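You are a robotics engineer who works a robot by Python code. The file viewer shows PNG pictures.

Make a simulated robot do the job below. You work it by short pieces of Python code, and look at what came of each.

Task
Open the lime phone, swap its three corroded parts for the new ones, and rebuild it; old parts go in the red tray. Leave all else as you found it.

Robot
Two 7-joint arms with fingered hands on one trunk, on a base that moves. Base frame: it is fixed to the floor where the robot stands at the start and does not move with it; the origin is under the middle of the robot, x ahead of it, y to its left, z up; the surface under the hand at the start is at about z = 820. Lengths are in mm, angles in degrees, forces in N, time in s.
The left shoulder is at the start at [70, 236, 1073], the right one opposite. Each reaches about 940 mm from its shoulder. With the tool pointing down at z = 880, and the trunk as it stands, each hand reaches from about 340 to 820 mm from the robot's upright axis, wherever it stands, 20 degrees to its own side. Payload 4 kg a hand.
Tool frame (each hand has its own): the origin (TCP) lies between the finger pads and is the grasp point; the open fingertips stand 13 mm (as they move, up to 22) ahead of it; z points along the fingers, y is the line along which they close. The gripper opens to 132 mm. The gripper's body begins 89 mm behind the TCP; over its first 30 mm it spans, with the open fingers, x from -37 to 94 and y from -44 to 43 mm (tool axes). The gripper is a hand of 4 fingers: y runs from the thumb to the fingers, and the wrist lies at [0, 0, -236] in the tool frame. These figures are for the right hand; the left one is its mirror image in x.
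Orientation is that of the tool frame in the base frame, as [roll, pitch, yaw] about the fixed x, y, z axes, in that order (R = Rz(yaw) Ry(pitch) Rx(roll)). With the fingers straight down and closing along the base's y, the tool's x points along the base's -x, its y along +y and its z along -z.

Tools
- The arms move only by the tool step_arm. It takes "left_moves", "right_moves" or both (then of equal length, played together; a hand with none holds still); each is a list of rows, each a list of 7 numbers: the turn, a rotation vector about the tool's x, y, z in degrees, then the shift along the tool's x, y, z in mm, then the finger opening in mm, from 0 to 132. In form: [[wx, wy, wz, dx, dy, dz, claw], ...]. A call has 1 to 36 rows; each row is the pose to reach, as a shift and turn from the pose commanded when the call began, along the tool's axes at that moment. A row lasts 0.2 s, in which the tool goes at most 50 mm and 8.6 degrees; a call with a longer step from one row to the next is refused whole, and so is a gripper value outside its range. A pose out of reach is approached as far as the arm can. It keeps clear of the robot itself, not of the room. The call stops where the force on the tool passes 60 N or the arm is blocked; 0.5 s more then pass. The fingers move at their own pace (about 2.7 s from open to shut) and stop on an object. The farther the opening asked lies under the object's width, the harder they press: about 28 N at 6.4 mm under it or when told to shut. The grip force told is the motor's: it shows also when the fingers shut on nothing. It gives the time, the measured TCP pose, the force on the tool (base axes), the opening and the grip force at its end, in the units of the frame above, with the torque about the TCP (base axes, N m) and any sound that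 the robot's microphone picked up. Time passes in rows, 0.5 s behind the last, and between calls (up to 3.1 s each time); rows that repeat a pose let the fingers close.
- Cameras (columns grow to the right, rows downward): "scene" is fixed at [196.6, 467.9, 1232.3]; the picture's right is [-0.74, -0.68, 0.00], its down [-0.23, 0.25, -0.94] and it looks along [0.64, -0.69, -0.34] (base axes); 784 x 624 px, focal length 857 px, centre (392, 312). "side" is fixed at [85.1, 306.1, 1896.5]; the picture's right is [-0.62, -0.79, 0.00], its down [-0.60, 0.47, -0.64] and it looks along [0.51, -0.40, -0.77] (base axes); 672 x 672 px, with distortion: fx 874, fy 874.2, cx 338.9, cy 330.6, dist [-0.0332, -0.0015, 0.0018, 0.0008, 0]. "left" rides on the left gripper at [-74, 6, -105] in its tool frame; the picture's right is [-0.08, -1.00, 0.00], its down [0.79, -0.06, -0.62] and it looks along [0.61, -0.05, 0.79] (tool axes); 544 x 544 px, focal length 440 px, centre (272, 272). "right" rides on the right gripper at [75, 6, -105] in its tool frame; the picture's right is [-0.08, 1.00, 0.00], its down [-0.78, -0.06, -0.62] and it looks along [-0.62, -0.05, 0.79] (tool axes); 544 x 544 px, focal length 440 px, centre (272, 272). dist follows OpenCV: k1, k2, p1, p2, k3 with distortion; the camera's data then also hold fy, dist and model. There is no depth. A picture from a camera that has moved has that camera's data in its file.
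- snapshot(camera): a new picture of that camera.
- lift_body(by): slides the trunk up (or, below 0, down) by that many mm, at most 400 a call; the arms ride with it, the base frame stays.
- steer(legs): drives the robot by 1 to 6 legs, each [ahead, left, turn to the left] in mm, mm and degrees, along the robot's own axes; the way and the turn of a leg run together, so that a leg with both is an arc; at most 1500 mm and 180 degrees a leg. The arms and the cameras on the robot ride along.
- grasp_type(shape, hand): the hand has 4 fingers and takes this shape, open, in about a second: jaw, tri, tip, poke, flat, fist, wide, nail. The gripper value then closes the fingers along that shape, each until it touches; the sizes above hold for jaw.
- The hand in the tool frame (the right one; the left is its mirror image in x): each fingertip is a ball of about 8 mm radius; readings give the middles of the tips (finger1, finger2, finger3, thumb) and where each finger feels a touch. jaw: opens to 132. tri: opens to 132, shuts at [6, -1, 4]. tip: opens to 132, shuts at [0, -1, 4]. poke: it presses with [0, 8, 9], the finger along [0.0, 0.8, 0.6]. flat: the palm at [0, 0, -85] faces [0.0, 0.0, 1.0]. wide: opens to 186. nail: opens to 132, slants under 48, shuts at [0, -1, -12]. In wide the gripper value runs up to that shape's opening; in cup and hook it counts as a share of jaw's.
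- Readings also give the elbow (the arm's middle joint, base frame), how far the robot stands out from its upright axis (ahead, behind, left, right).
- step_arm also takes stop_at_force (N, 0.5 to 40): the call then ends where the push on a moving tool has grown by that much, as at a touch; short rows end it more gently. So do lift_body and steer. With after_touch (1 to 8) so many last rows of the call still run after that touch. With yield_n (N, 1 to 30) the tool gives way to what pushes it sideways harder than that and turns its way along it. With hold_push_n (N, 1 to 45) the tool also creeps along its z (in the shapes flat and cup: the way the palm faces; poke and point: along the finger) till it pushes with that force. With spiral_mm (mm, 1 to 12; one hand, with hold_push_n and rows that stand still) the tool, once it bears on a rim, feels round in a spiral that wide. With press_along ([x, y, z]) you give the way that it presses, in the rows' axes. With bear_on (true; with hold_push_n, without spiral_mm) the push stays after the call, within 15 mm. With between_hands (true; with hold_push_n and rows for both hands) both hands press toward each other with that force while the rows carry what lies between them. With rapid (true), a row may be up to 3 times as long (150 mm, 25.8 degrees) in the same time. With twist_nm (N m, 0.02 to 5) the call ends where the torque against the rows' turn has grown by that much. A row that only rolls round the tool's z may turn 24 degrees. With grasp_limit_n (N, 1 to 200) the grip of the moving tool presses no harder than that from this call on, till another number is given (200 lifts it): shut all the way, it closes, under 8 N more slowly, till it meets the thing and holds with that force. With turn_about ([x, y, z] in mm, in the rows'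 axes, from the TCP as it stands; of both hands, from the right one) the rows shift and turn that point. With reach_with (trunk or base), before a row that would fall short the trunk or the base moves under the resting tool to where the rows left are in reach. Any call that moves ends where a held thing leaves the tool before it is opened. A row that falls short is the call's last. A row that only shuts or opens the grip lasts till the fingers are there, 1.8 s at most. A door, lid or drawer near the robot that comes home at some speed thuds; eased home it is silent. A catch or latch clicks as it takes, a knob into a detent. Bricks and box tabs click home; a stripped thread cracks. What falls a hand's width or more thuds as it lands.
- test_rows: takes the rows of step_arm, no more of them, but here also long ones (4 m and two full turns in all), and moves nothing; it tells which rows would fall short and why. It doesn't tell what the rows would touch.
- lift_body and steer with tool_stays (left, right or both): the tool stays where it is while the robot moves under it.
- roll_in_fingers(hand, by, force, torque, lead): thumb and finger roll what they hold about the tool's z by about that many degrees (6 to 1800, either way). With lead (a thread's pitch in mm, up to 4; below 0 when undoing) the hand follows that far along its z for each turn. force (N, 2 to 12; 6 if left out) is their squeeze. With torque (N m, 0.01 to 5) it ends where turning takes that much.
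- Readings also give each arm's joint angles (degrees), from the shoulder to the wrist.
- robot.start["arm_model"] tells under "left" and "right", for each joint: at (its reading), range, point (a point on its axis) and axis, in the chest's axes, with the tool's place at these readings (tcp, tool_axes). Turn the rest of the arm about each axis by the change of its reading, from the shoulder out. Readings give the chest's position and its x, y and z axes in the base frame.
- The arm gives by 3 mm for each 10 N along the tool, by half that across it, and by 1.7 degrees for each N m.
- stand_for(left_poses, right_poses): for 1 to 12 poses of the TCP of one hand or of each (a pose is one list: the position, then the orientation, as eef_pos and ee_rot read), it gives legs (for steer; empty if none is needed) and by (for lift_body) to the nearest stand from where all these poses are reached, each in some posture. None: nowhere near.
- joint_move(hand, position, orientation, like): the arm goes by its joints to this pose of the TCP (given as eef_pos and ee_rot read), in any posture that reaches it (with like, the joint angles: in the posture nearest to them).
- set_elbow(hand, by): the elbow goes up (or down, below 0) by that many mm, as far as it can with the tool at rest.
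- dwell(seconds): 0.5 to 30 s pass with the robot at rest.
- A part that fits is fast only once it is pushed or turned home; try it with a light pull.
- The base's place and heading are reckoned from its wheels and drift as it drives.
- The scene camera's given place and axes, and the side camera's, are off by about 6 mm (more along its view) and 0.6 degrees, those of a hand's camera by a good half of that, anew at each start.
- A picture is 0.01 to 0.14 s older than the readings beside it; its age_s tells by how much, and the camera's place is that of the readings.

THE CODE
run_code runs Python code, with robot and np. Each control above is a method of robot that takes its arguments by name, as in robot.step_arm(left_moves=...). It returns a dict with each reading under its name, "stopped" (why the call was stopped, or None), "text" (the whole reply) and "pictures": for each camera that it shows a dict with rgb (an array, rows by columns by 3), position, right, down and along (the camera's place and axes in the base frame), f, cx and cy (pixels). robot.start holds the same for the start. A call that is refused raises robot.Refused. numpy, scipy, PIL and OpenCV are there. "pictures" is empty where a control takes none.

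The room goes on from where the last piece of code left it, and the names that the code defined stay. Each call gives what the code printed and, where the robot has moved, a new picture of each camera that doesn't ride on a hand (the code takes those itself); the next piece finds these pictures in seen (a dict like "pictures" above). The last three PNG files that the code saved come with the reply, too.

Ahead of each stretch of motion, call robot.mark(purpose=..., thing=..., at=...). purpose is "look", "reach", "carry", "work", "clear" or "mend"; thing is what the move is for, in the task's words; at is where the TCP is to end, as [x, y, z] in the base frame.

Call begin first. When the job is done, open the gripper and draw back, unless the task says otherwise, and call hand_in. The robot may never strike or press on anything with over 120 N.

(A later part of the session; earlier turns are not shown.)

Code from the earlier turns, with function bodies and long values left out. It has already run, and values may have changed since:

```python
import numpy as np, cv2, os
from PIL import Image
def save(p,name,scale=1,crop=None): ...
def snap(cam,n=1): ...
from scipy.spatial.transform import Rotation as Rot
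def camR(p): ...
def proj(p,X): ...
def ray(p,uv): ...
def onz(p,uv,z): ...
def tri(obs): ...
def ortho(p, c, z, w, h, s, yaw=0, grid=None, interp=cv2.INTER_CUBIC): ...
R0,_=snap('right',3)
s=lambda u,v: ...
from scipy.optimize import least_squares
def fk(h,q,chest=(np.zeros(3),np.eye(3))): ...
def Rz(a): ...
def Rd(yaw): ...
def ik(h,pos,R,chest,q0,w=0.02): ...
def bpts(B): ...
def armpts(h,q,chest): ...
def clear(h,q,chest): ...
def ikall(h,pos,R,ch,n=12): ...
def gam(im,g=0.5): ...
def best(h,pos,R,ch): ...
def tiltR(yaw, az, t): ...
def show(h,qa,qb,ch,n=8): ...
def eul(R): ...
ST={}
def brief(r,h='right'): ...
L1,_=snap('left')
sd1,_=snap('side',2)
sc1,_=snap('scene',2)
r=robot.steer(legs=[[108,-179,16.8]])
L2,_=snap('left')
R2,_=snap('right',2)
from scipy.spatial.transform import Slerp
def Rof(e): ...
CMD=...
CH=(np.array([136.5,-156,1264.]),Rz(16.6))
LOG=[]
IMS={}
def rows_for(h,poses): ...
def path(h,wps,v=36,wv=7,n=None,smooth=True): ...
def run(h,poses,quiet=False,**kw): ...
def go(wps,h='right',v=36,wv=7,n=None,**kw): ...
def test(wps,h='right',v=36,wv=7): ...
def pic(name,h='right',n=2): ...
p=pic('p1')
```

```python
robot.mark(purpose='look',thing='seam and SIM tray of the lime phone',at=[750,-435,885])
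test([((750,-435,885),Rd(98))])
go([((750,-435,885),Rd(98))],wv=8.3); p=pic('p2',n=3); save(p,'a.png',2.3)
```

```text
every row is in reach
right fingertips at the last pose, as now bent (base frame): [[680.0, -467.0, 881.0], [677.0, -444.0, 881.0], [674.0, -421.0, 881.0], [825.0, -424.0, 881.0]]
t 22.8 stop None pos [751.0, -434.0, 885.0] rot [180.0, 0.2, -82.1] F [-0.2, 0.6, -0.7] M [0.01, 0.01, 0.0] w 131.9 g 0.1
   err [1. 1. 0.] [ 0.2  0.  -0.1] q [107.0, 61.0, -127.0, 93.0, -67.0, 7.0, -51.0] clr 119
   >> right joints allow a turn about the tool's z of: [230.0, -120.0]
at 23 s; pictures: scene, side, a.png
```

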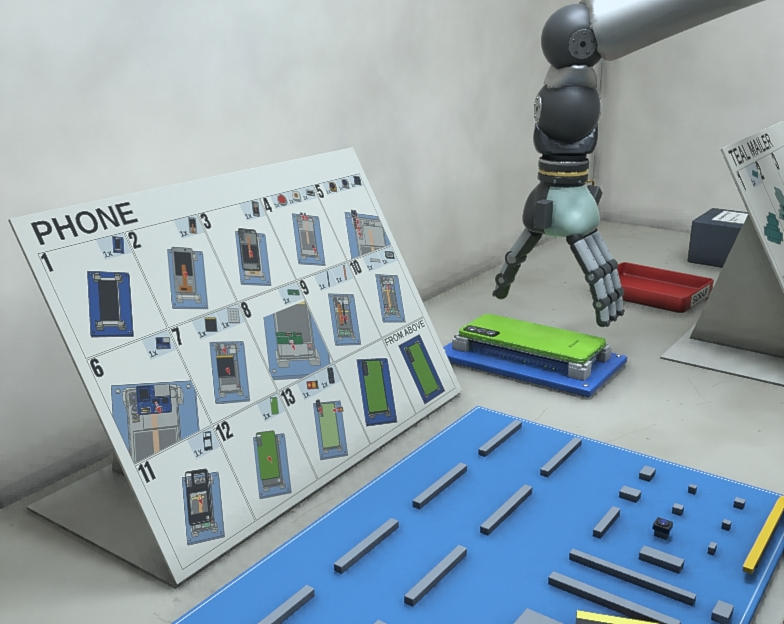

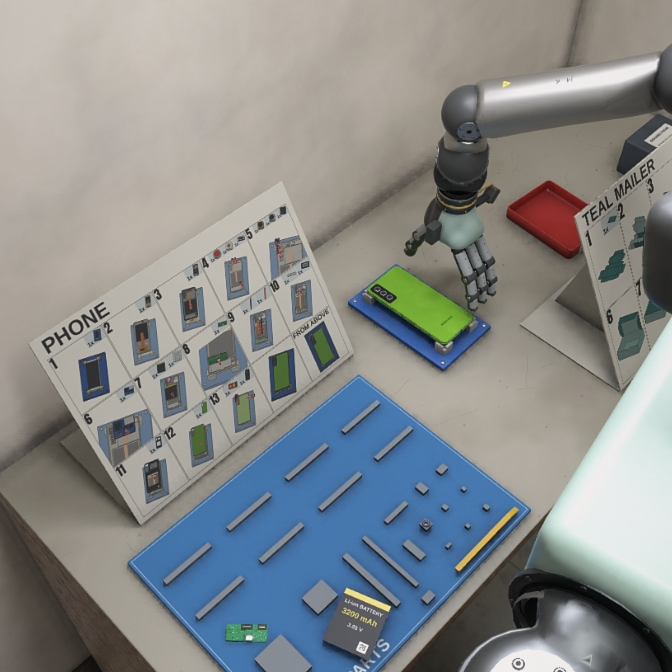

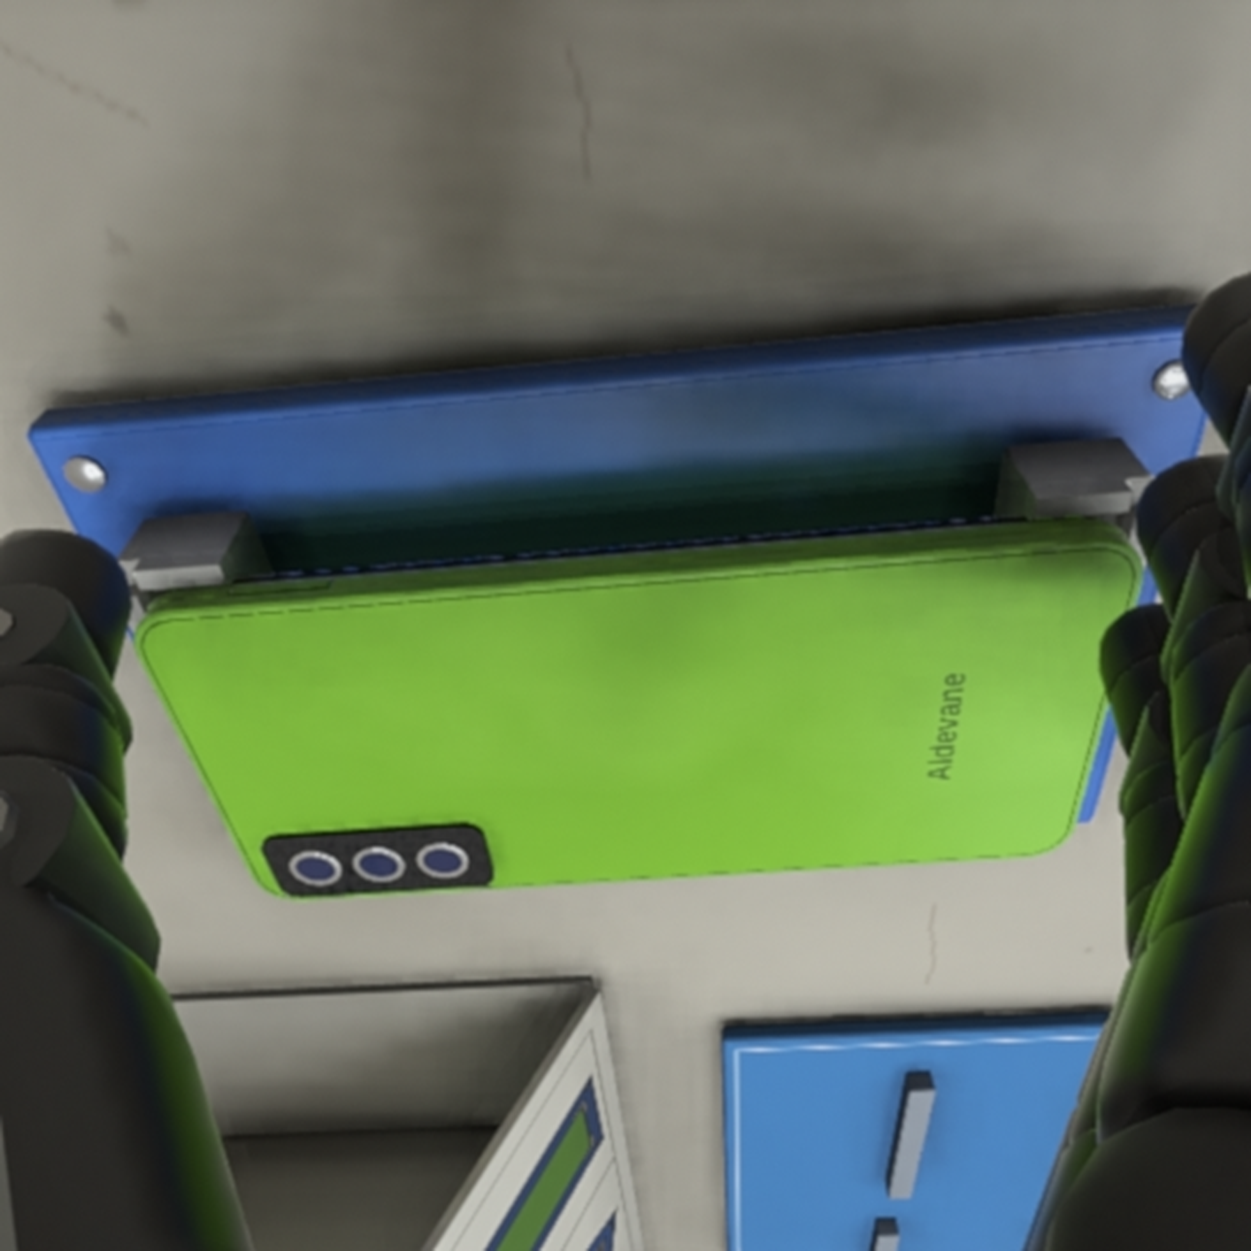

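```python
def zoom(p,box,s,name=None,g=1,rot=False,marks=None,grid=0):
    im=p['rgb'] if isinstance(p,dict) else p
    x0,y0,x1,y1=[int(round(b)) for b in box]
    M=np.array([[s,0,-x0*s+(s-1)/2],[0,s,-y0*s+(s-1)/2]])
    o=cv2.warpAffine(im,M,(int((x1-x0)*s),int((y1-y0)*s)),flags=cv2.INTER_CUBIC)
    if g!=1: o=gam(o,g)
    if marks is not None:
        for uv in marks: cv2.drawMarker(o,(int(round((uv[0]-x0)*s)),int(round((uv[1]-y0)*s))),(255,0,0),cv2.MARKER_CROSS,9,1)
    if grid:
        for x in range(int(np.ceil(x0/grid))*grid,x1,grid): cv2.line(o,(int((x-x0)*s),0),(int((x-x0)*s),8),(255,255,0),1); cv2.putText(o,str(x),(int((x-x0)*s)+2,20),0,.4,(255,255,0),1)
        for y in range(int(np.ceil(y0/grid))*grid,y1,grid): cv2.line(o,(0,int((y-y0)*s)),(8,int((y-y0)*s)),(255,255,0),1); cv2.putText(o,str(y),(10,int((y-y0)*s)+4),0,.4,(255,255,0),1)
    if rot: o=o[::-1,::-1].copy()
    if name: Image.fromarray(o).save(name)
    return o
a=zoom(IMS['p2'],(40,210,200,300),9,g=.7,rot=True); b=zoom(IMS['p2'],(360,180,520,260),9,g=.7,rot=True)
save(np.vstack([a,b]),'a.png')
zoom(IMS['p1'],(165,35,355,110),8,'b.png',g=.8,rot=True)
zoom(IMS['p2'],(95,340,235,400),10,'c.png',g=.6,rot=True)
```

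```text
at 23 s; pictures: a.png, b.png, c.png
```

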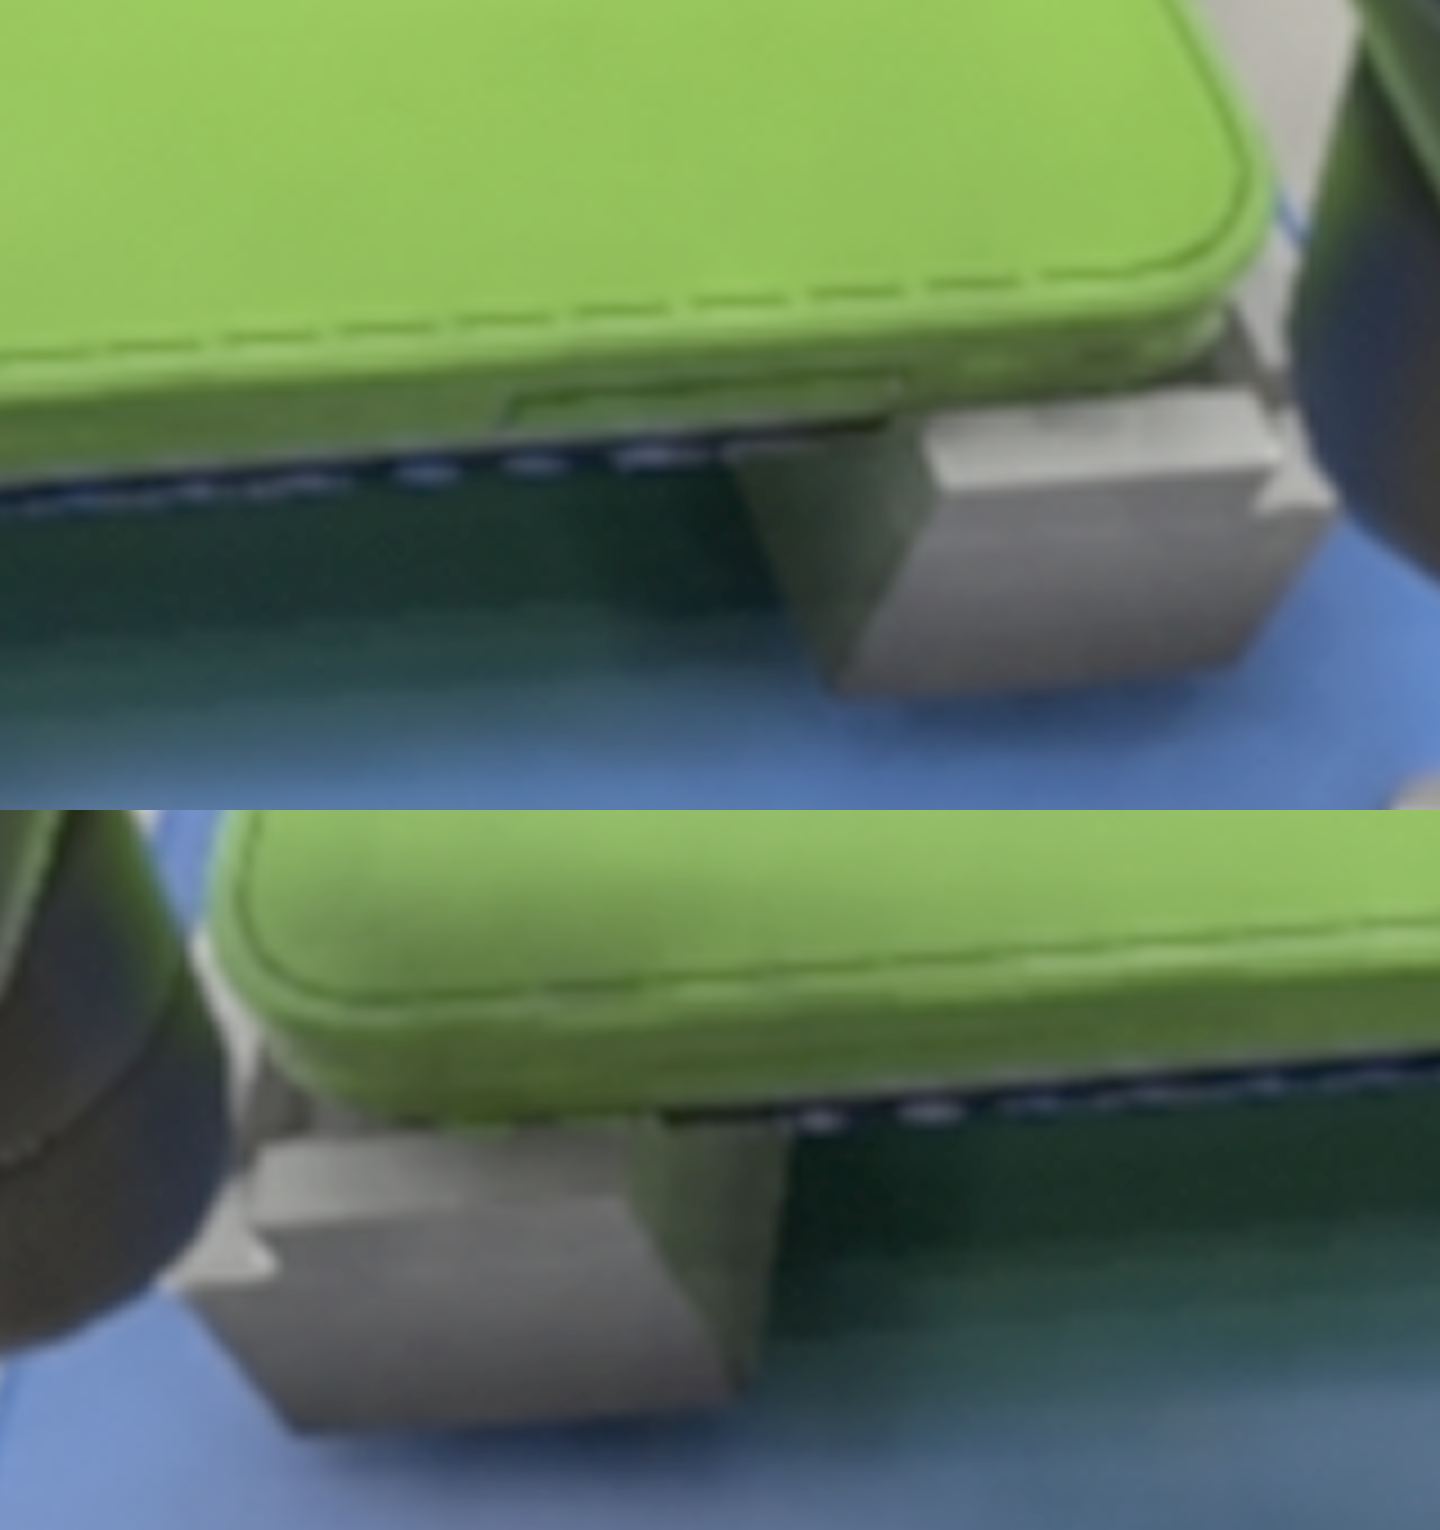

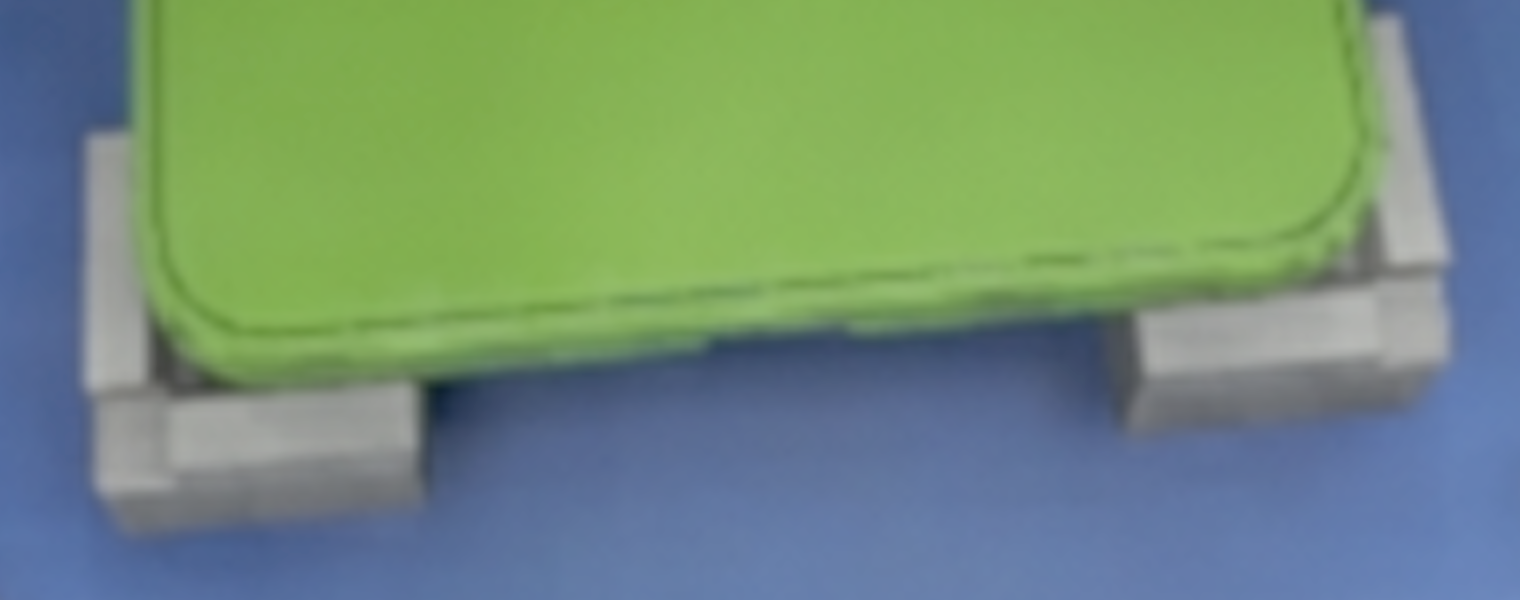

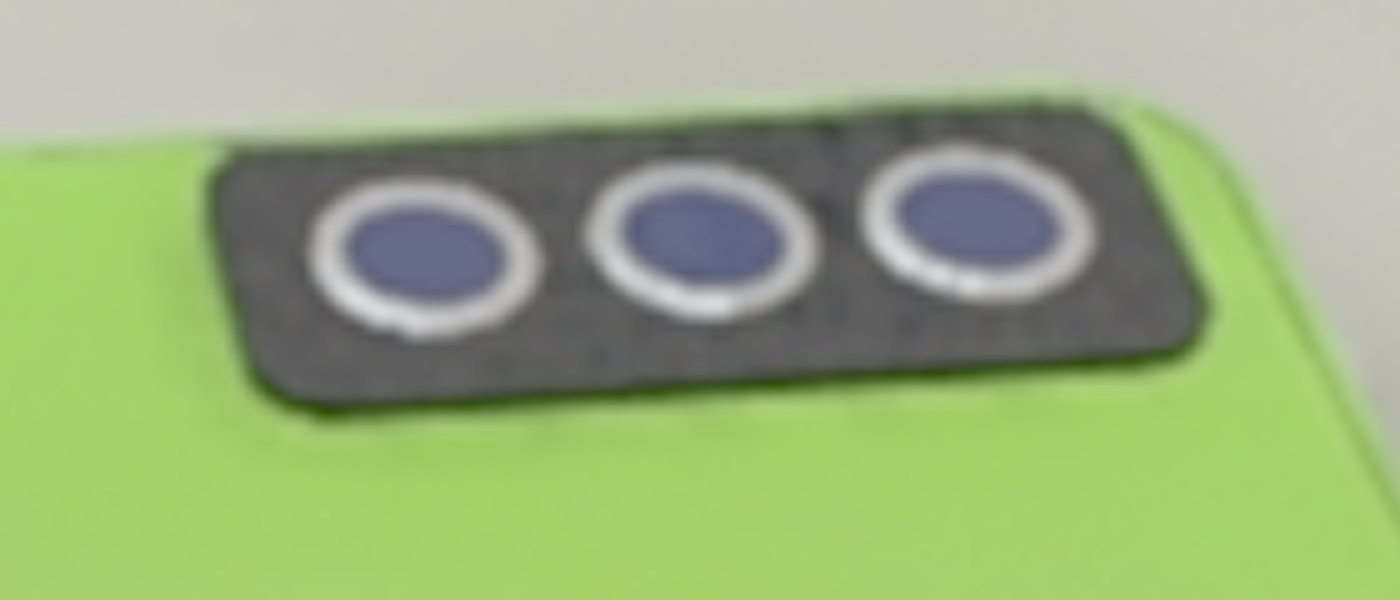

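```python
# nominal hand-eye
def he_of(p):
    pm,Rm=p['meas']; return Rm.T@(p['position']-pm), Rm.T@camR(p).T
ts=[he_of(IMS[k]) for k in IMS]; print([t[0] for t in ts])
HE0=(np.mean([t[0] for t in ts],0),Rot.from_matrix([t[1] for t in ts]).mean().as_matrix()); print(HE0)
HE=np.zeros(6); DP={}   # corrections
def rv(v): return cv2.Rodrigues(np.radians(np.asarray(v,float)))[0]
def prior(p):
    (pc,Rc),(pm,Rm)=p['cmd'],p['meas']
    a=p.get('wc',0.5)
    d=Rot.from_matrix(Rm@Rc.T).as_rotvec(degrees=True)
    return a*pc+(1-a)*pm, rv(d*(1-a))@Rc
def toolpose(k,dp=None):
    p=IMS[k]
    if 'pri' not in p: p['pri']=prior(p)
    t,R=p['pri']; d=DP.get(k,np.zeros(6)) if dp is None else dp
    return t+d[:3], rv(d[3:])@R
def camat(t,R,he=None,rgb=None):
    he=HE if he is None else he
    Rc=R@rv(he[3:])@HE0[1]
    return dict(position=t+R@(HE0[0]+he[:3]),right=Rc[:,0],down=Rc[:,1],along=Rc[:,2],f=440.3,cx=272.,cy=272.,rgb=rgb)
def cam(k,he=None,dp=None):
    t,R=toolpose(k,dp); return camat(t,R,he,IMS[k]['rgb'])
LM={}; OBS={}  # OBS[(img,lm)]=(uv,sigma)
def addobs(k,d,s=1,sig=.7):
    for n,uv in d.items(): OBS[(k,n)]=(np.array(uv,float)/s,sig)
addobs('p0',dict(S1=(566,33),S2=(308,64),S3=(598,434),S4=(402,452),L1=(542,425),L2=(539,401),L3=(536,376),T=(446,165),D1=(264,403),D2=(361,429)),2)
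addobs('p1',dict(S1=(828,63),S2=(358,109),S3=(809,694),S4=(497,714),L1=(734,696),L2=(733,663),L3=(732,628),T=(606,295),D1=(279,633),D2=(432,672)),2.3)
addobs('p2',dict(S2=(1172,380),S4=(85,474),L1=(315,868),L2=(378,864),L3=(442,860),T=(946,726),D2=(117,320)),2.3)
def initlm():
    for n in set(n for k,n in OBS):
        o=[(cam(k),uv) for (k,m),(uv,s) in OBS.items() if m==n]
        if n not in LM and len(o)>1: LM[n]=tri(o)[0]
from scipy.sparse import lil_matrix
EXTRA=[]
def ba(keys=None,free_he=True,free_lm=True,verbose=True,lms=None):
    global HE
    initlm()
    obs=[(k,n,uv,s) for (k,n),(uv,s) in OBS.items() if n in LM and (keys is None or k in keys)]
    ks=sorted(set(o[0] for o in obs)); ns=sorted(set(o[1] for o in obs)) if free_lm else []
    byk={k:[o for o in obs if o[0]==k] for k in ks}
    x0=np.r_[HE,np.ravel([DP.get(k,np.zeros(6)) for k in ks]),np.ravel([LM[n] for n in ns])]
    he0=HE.copy()
    def un(x): 
        L=dict(LM); L.update({n:x[6+6*len(ks)+3*i:][:3] for i,n in enumerate(ns)})
        return x[:6],{k:x[6+6*i:12+6*i] for i,k in enumerate(ks)},L
    def f(x,parts=False):
        he,dp,L=un(x); r=[]
        for k in ks:
            c=cam(k,he,dp[k]); o=byk[k]
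            r.append(((proj(c,np.array([L[a[1]] for a in o]))-np.array([a[2] for a in o]))/np.array([a[3] for a in o])[:,None]).ravel())
        if parts: return r
        for k in ks: r.append(dp[k]/np.array([.6,.6,.6,.13,.13,.13])/IMS[k].get('loose',1))
        r.append(he/np.array([2,2,2.5,.3,.3,.3]) if free_he else (he-he0)*1e3)
        for e in EXTRA: r.append(np.atleast_1d(e(he,L)))
        return np.concatenate(r)
    s=least_squares(f,x0,loss='soft_l1',f_scale=2.,max_nfev=30)
    he,dp,L=un(s.x); HE=he.copy(); DP.update({k:v.copy() for k,v in dp.items()}); LM.update({n:np.array(v) for n,v in L.items()})
    if verbose:
        print('HE',HE)
        for k,r in zip(ks,f(s.x,True)):
            e=np.linalg.norm(r.reshape(-1,2),axis=1)*np.array([a[3] for a in byk[k]])
            print(k,DP[k],'n',len(e),'rms px %.2f'%np.sqrt((e**2).mean()),[(a[1],round(x,1)) for a,x in zip(byk[k],e) if x>1.0])
    return s
s=ba(); 
for n in sorted(LM): print(n,LM[n])
```

```text
[array([  73.21,    6.03, -104.57]), array([  73.89,    8.05, -104.43]), array([  73.44,    6.51, -105.46])]
(array([  73.51,    6.86, -104.82]), array([[-0.08, -0.78, -0.62],
       [ 1.  , -0.06, -0.05],
       [-0.  , -0.62,  0.79]]))
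HE [-0.12 -1.21  0.01 -0.03 -0.16  0.04]
p0 [ 0.15 -0.    0.09 -0.01 -0.05  0.01] n 10 rms px 0.25 []
p1 [-0.19 -0.06 -0.19  0.01  0.02 -0.01] n 10 rms px 0.21 []
p2 [ 0.04  0.06  0.1  -0.    0.02 -0.01] n 7 rms px 0.16 []
D1 [ 826.66 -486.99  817.49]
D2 [ 838.2  -435.93  820.28]
L1 [ 807.53 -339.02  859.47]
L2 [ 794.66 -341.06  859.47]
L3 [ 781.71 -343.09  859.47]
S1 [ 643.98 -337.72  831.75]
S2 [ 660.08 -441.63  833.11]
S3 [ 826.67 -309.07  834.83]
S4 [ 844.59 -412.51  832.82]
T [ 689.45 -384.06  857.72]
at 23 s; pictures: none, as the robot has not moved
```

```python
PH=dict(c=np.array([743.8,-375.2,0]),yaw=8.95)
def W(u,v,z): return PH['c']+Rz(PH['yaw'])@np.array([u,v,z],float)
def U(X): return Rz(-PH['yaw'])@(np.array(X,float)-PH['c'])
def orthoP(c,u,v,z,w,h,s,grid=5,g=1,fr=None):
    fr=fr or PH
    ctr=fr['c']+Rz(fr['yaw'])@np.array([u,v,0.])
    im=ortho(c,ctr,z,w,h,s,yaw=fr['yaw']); H,Wd=im.shape[:2]
    if g!=1: im=gam(im,g)
    if grid:
        ov=im.copy()
        vs=np.arange(np.ceil((v-w/2)/grid)*grid,v+w/2,grid); us=np.arange(np.ceil((u-h/2)/grid)*grid,u+h/2,grid)
        for a in vs:
            x=int(Wd/2-(a-v)*s); cv2.putText(im,'%g'%a,(x-8,20),0,.38,(255,255,0),1); cv2.line(im,(x,0),(x,8),(255,255,0),1)
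            for b in us: cv2.drawMarker(im,(x,int(H/2-(b-u)*s)),(255,0,255),cv2.MARKER_CROSS,3,1)
        for b in us:
            y=int(H/2-(b-u)*s); cv2.putText(im,'%g'%b,(10,y+4),0,.38,(255,255,0),1); cv2.line(im,(0,y),(8,y),(255,255,0),1)
    return im
save(np.hstack([orthoP(cam(k),0,0,858,100,190,7,10) for k in ('p1','p2')]),'a.png')
def wall(c,o,dx,w,z0,z1,s,g=1,grid=2):
    # vertical plane through o along dx
    jj,ii=np.meshgrid((np.arange(int(w*s))+.5)/s-w/2,z1-(np.arange(int((z1-z0)*s))+.5)/s)
    X=np.array([o[0],o[1],0])+jj[...,None]*np.array(dx)+ii[...,None]*np.array([0,0,1])
    uv=(proj(c,X)-.5).astype(np.float32); im=gam(cv2.remap(c['rgb'],uv[...,0],uv[...,1],cv2.INTER_CUBIC),g)
    for z in np.arange(z0,z1,grid):
        y=int((z1-z)*s); cv2.line(im,(0,y),(8,y),(255,255,0),1); cv2.putText(im,'%g'%z,(10,y+4),0,.38,(255,255,0),1)
    return im
eu=Rz(PH['yaw'])[:,0]; ev=Rz(PH['yaw'])[:,1]
save(np.vstack([wall(cam('p2'),W(u,-39,0),eu,100,830,866,14,.7) for u in (45,-45)]),'b.png')
print(he_of({**R0,'meas':(np.array(robot.start['right_eef_pos']),Rof(robot.start['right_ee_rot']))}))
```

```text
(array([  73.76,    5.51, -104.43]), array([[-0.08, -0.78, -0.62],
       [ 1.  , -0.06, -0.05],
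       [ 0.  , -0.62,  0.79]]))
at 23 s; pictures: a.png, b.png
```

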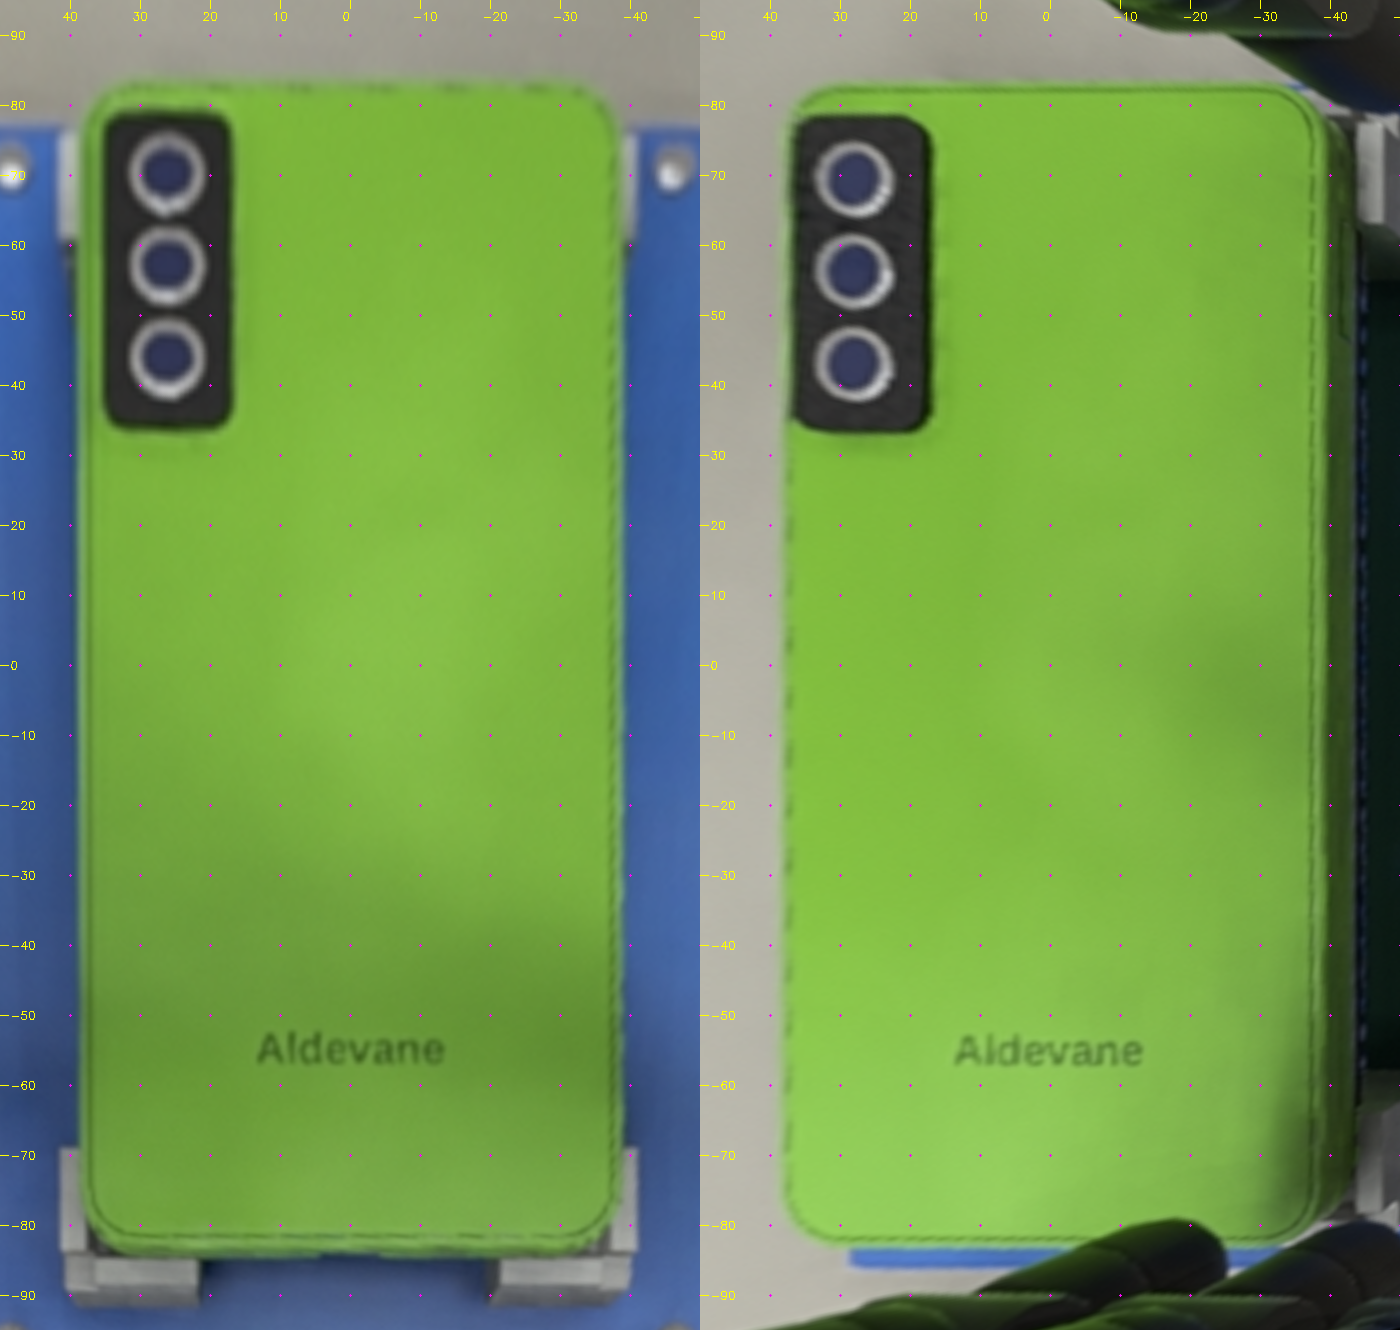

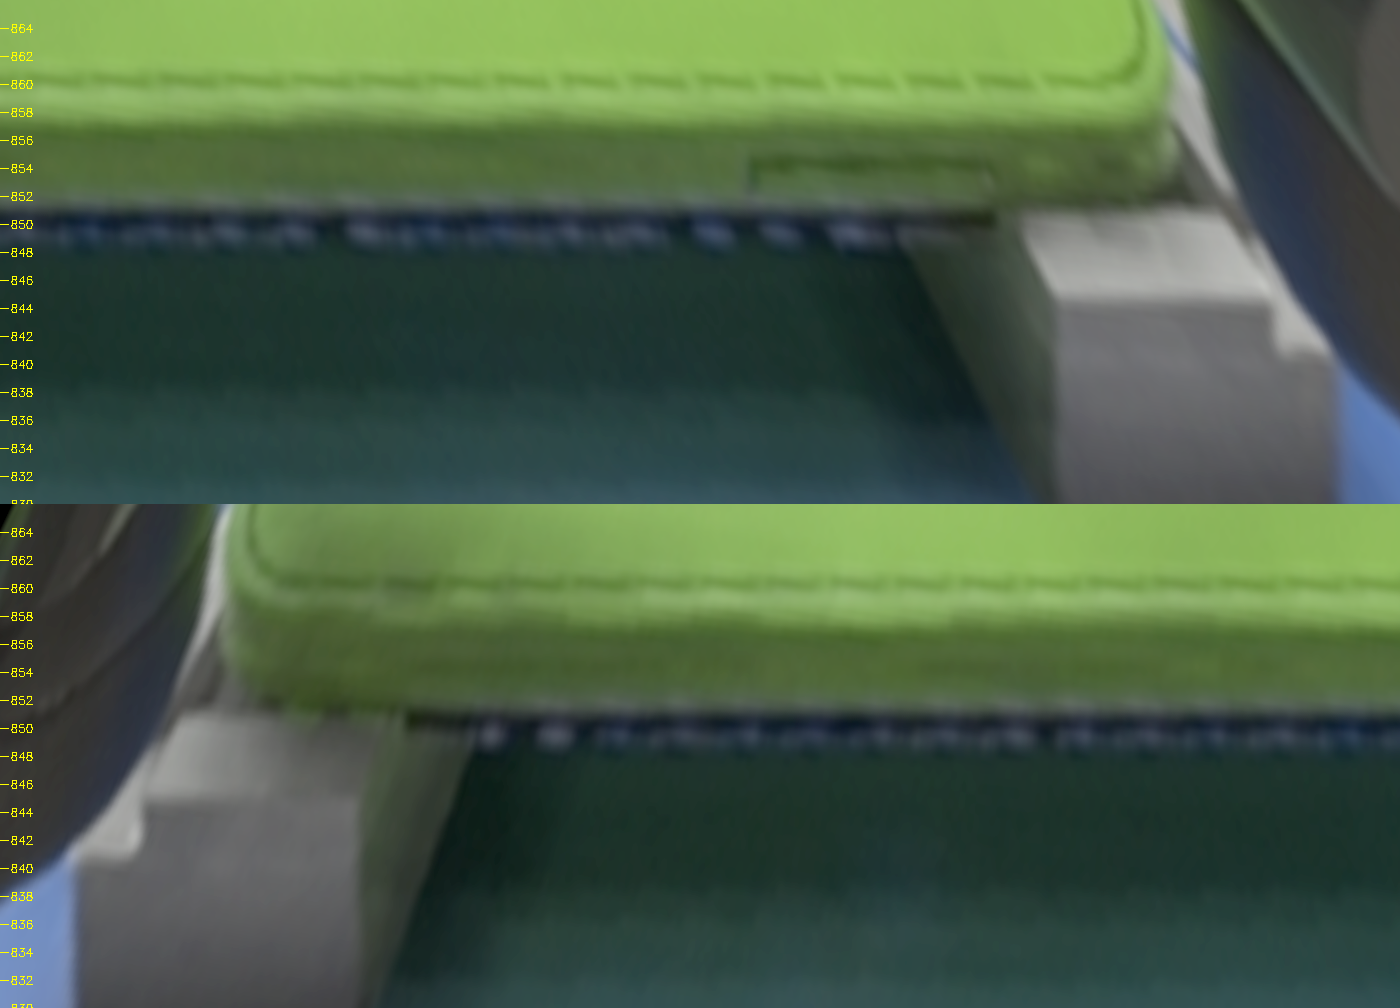

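```python
Y0=PH['yaw']
robot.mark(purpose='reach',thing='back cover of the lime phone',at=W(0,0,868).tolist())
r=go([(W(0,0,890),Rd(Y0),94)],wv=8.3); print(r['right_fingertips'])
p=pic('p3'); 
def tipsW(k):
    t,R=toolpose(k); return t+IMS[k]['tips']@R.T
def over(k,pts=[],s=2.3,tips=True):
    c=cam(k); im=zoom(c,(0,0,544,544),s)
    for X in pts: 
        uv=proj(c,X)*s; cv2.drawMarker(im,(int(uv[0]),int(uv[1])),(255,0,0),cv2.MARKER_CROSS,9,1)
    if tips:
        for X in tipsW(k):
            d=X-c['position']; D=np.linalg.norm(d); a=np.cross(d,[0,0,1.]);a/=np.linalg.norm(a); b=np.cross(d,a)/D
            th=np.linspace(0,2*np.pi,40)[:,None]; uv=proj(c,X+8*(np.cos(th)*a+np.sin(th)*b))*s
            cv2.polylines(im,[uv.astype(np.int32)],True,(255,255,0),1)
    return im
save(over('p3',list(LM.values())),'a.png')
```

```text
t 25.9 stop None pos [744.7, -373.4, 890.8] rot [-179.8, -0.4, -171.0] F [0.8, 0.9, 0.0] M [0.01, -0.01, 0.01] w 92.8 g 0.0
   err [0.9 1.8 0.8] [-0.3  0.4  0.1] q [98.0, 57.0, -113.0, 95.0, -74.0, 3.0, 45.0] clr 117
   >> right joints allow a turn about the tool's z of: [130.0, -220.0]
[[23.2, 52.7, 4.8], [0.1, 53.5, 4.9], [-22.8, 53.0, 4.3], [0.8, -54.5, 4.1]]
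at 26 s; pictures: scene, side, a.png
```

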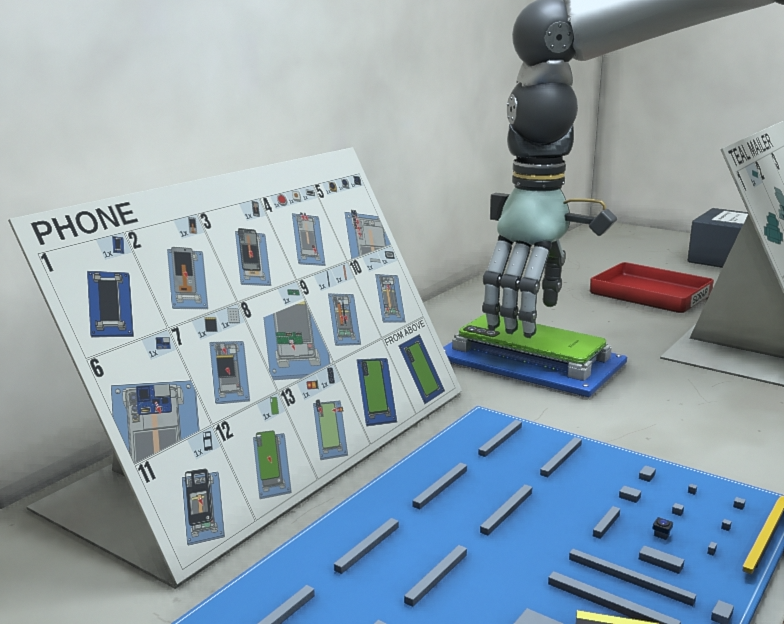

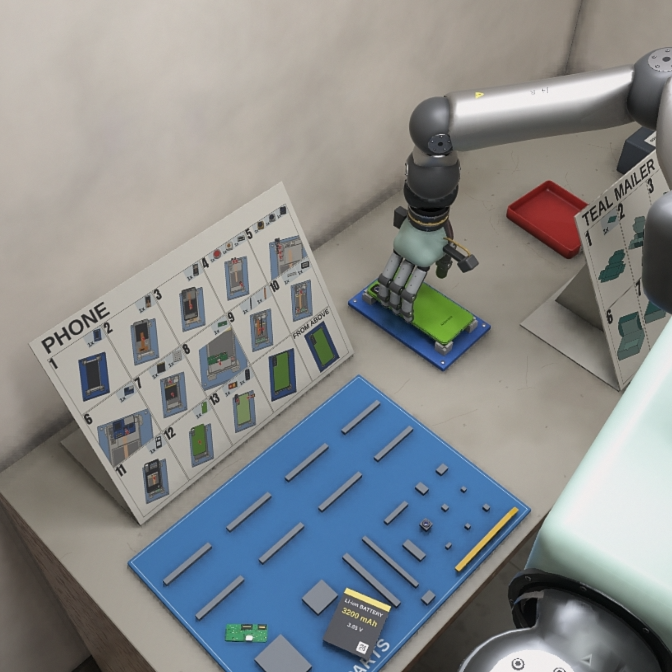

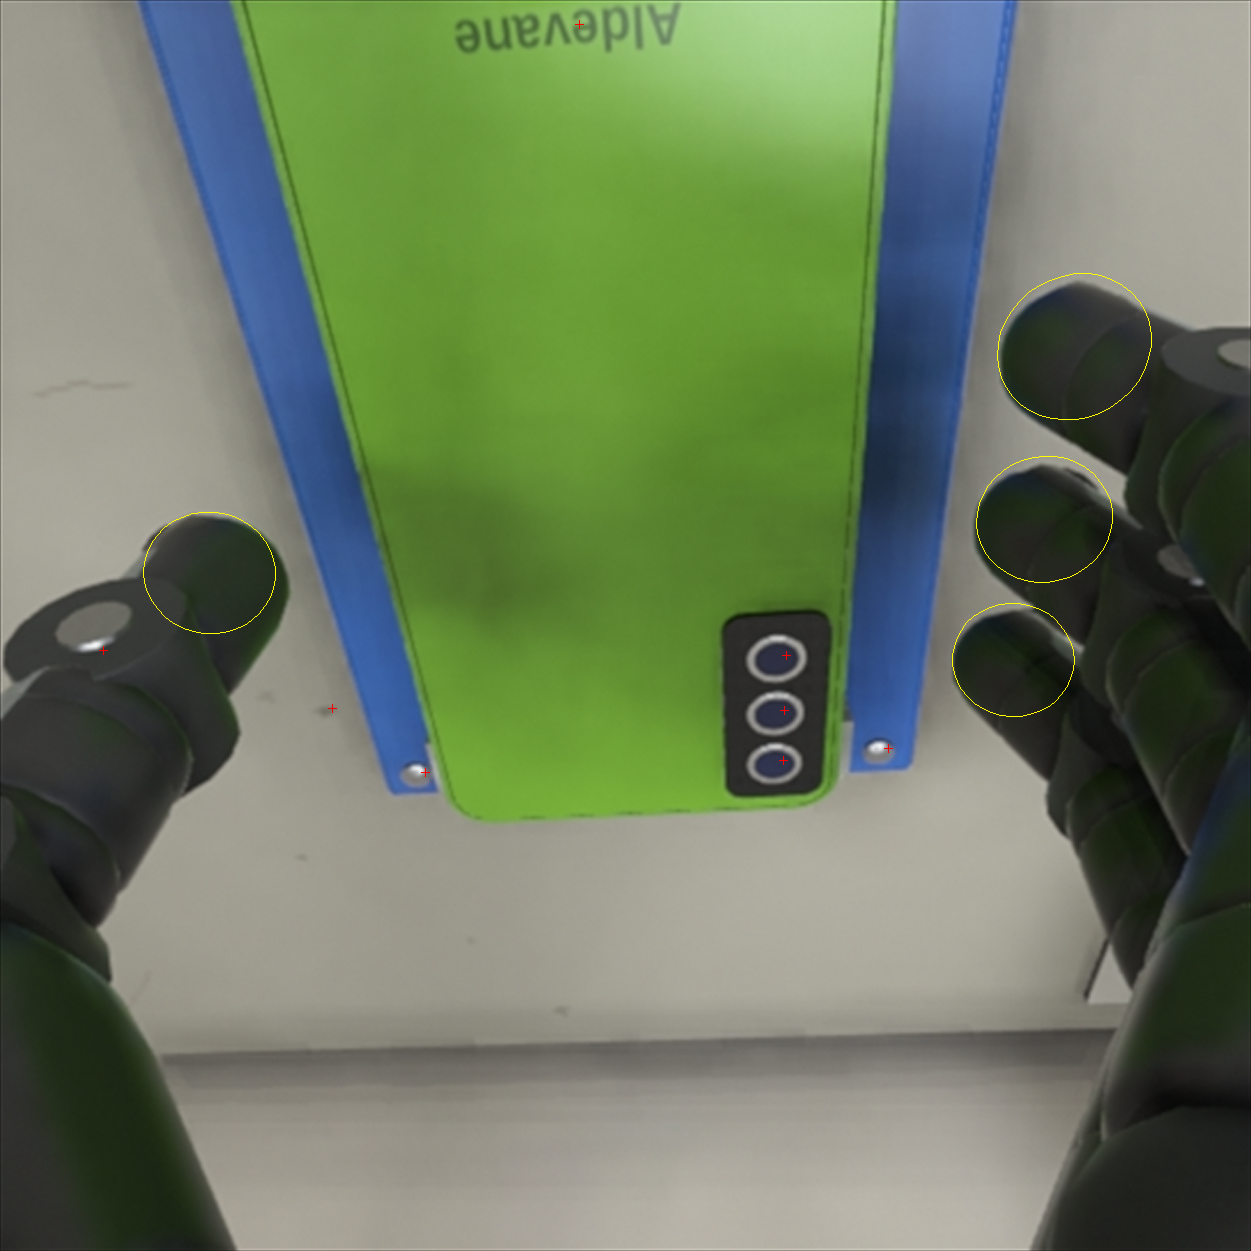

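```python
REF={}  # lm -> (img, half size)
def gray(im): return cv2.cvtColor(im,cv2.COLOR_RGB2GRAY).astype(np.float32)
def match(k,n,search=4,c=None):
    rk,hs=REF[n]; X=LM[n]; cr=cam(rk); c=c or cam(k); s=6
    if (rk,n) in OBS: X=onz(cr,OBS[(rk,n)][0],X[2])
    uv=proj(c,X)
    if not(12<uv[0]<532 and 12<uv[1]<532) or (X-c['position'])@c['along']<30: return None
    T=ortho(cr,X,X[2],2*hs,2*hs,s,Y0).astype(np.float32); I=ortho(c,X,X[2],2*hs+2*search,2*hs+2*search,s,Y0).astype(np.float32)
    T=cv2.GaussianBlur(T,(0,0),1.2); I=cv2.GaussianBlur(I,(0,0),1.2)
    m=cv2.matchTemplate(I,T,cv2.TM_CCOEFF_NORMED); _,mx,_,(x,y)=cv2.minMaxLoc(m)
    if not(0<x<m.shape[1]-1 and 0<y<m.shape[0]-1): return None
    dx=x+.5*(m[y,x-1]-m[y,x+1])/(m[y,x-1]-2*m[y,x]+m[y,x+1]); dy=y+.5*(m[y-1,x]-m[y+1,x])/(m[y-1,x]-2*m[y,x]+m[y+1,x])
    dx=(dx-(m.shape[1]-1)/2)/s; dy=(dy-(m.shape[0]-1)/2)/s
    Rr=Rz(Y0); return proj(c,X-dy*Rr[:,0]-dx*Rr[:,1]),mx,(round(-dy,1),round(-dx,1))
def track(k,names=None,thr=.8,search=4,sig=.5,verbose=True):
    out=[]
    for n in (names or REF):
        if REF[n][0]==k: continue
        m=match(k,n,search)
        if m is not None and m[1]>thr: OBS[(k,n)]=(m[0],sig*(2 if n[0]=='S' else 1)); out.append('%s%s%.2f'%(n,tuple(float(x) for x in m[2]),m[1]))
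    if verbose: print(k,' '.join(out))
REF.update(L1=('p1',6),L2=('p1',6),L3=('p1',6),T=('p1',9),S1=('p1',5.5),S2=('p1',5.5),S3=('p1',5.5),S4=('p1',5),D1=('p1',7),D2=('p1',6))
addobs('p3',dict(S3=(878,751),S4=(415,775),D2=(326,711),D3=(561,1011),D4=(301,858),T=(568,27)),2.3,1.0)
addobs('p1',dict(D3=(592,900),D4=(408,779)),2.3,1.0)
for k in ['p0','p2','p3']: track(k,['L1','L2','L3'],search=3)
EXTRA.append(lambda he,L:np.array([L[n][2]-L['D2'][2] for n in('D1','D3','D4')]+[L[n][2]-L['S1'][2] for n in('S2','S3','S4')])/.3)
s=ba()
for n in sorted(LM): print(n,U(LM[n]))
print(U(toolpose('p3')[0]))
```

```text
p0 L1(0.10000000149011612, -0.0)0.96 L2(-0.0, 0.10000000149011612)0.97 L3(0.10000000149011612, 0.0)0.94
p2 L1(-0.30000001192092896, 0.10000000149011612)0.91 L2(-0.4000000059604645, 0.20000000298023224)0.91 L3(-0.30000001192092896, 0.20000000298023224)0.90
p3 L1(0.5, -1.899999976158142)0.95 L2(0.5, -1.899999976158142)0.96 L3(0.5, -1.7999999523162842)0.95
HE [ 0.6  -0.16 -0.    0.11 -0.18  0.17]
p0 [ 0.2  -0.16  0.08 -0.03 -0.08 -0.02] n 10 rms px 0.31 []
p1 [-0.11 -0.45 -0.13 -0.05 -0.02 -0.04] n 12 rms px 0.26 []
p2 [ 0.05 -0.02  0.23 -0.    0.05 -0.04] n 7 rms px 0.19 []
p3 [-0.14  0.69 -0.18  0.02  0.05  0.08] n 9 rms px 0.34 []
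D1 [  62.21 -123.14  820.12]
D2 [ 83.53 -75.52 820.13]
D3 [214.73 -34.99 820.13]
D4 [135.63 -95.87 820.13]
L1 [ 67.88  25.15 859.67]
L2 [ 54.84  25.2  859.72]
L3 [ 41.9   25.25 859.72]
S1 [-93.43  52.14 833.03]
S2 [-93.67 -52.98 832.98]
S3 [ 93.3   51.78 833.05]
S4 [ 93.29 -53.55 833.06]
T [-55.62  -0.48 857.43]
[  0.56   1.52 890.22]
at 26 s; pictures: none, as the robot has not moved
```

```python
def recentre():
    S=np.array([LM[n] for n in('S1','S2','S3','S4')]); PH['c']=np.r_[S.mean(0)[:2],0]
    d=(S[2]+S[3]-S[0]-S[1]); PH['yaw']=float(np.degrees(np.arctan2(d[1],d[0])))
recentre(); Y0=PH['yaw']; print(PH)
def sync(k,rot=False):
    t,R=toolpose(k); h=IMS[k]['hand']; print('sync',(t-CMD[h]['p']).round(2),Rot.from_matrix(R@CMD[h]['R'].T).as_rotvec(degrees=True).round(2))
    CMD[h]['p']=t.copy()
    if rot: CMD[h]['R']=R.copy()
def grip(w,h='right',n=1,**kw):
    c=CMD[h]; r=run(h,[(c['p'],c['R'],w)]*n,**kw); print('   tips',r[h+'_fingertips']); return r
sync('p3')
robot.mark(purpose='reach',thing='back cover of the lime phone',at=W(0,0,860.2).tolist())
r=go([(W(0,0,860.2),Rd(Y0),88)],v=9)
p=pic('p4'); track('p4',['L1','L2','L3','S3','S4','D2','D3','D4'] if 0 else ['L1','L2','L3','S3','S4','D2']); ba(['p4'],False,False); print(U(toolpose('p4')[0]),[U(x) for x in tipsW('p4')])
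save(over('p4',list(LM.values())),'a.png')
```

```text
{'c': array([ 743.78, -375.86,    0.  ]), 'yaw': 8.807627341143936}
sync [0.31 1.59 0.22] [-0.11  0.23  0.1 ]
t 27.6 stop None pos [744.6, -376.5, 862.1] rot [-179.9, -0.3, -171.4] F [0.3, 0.5, -0.1] M [0.0, 0.02, 0.03] w 86.7 g 0.0
   err [ 0.8 -0.6  1.9] [-0.1  0.3 -0.2] q [95.0, 56.0, -114.0, 93.0, -70.0, 2.0, 44.0] clr 101
   >> right joints allow a turn about the tool's z of: [130.0, -220.0]
p4 L1(1.2000000476837158, 0.4000000059604645)0.94 L2(1.0, 0.4000000059604645)0.94 L3(0.800000011920929, 0.4000000059604645)0.94 S3(1.399999976158142, 1.2000000476837158)0.87 D2(0.800000011920929, -0.800000011920929)0.94
HE [ 0.6  -0.16 -0.    0.11 -0.18  0.17]
p4 [ 0.68 -0.15 -1.29  0.03  0.07  0.04] n 5 rms px 0.68 [('S3', np.float64(1.3))]
[  1.01  -0.63 859.86] [array([-22.05,  50.99, 854.93]), array([  1.25,  52.16, 854.85]), array([ 24.25,  51.34, 854.36]), array([  1.13, -52.94, 855.47])]
at 28 s; pictures: scene, side, a.png
```

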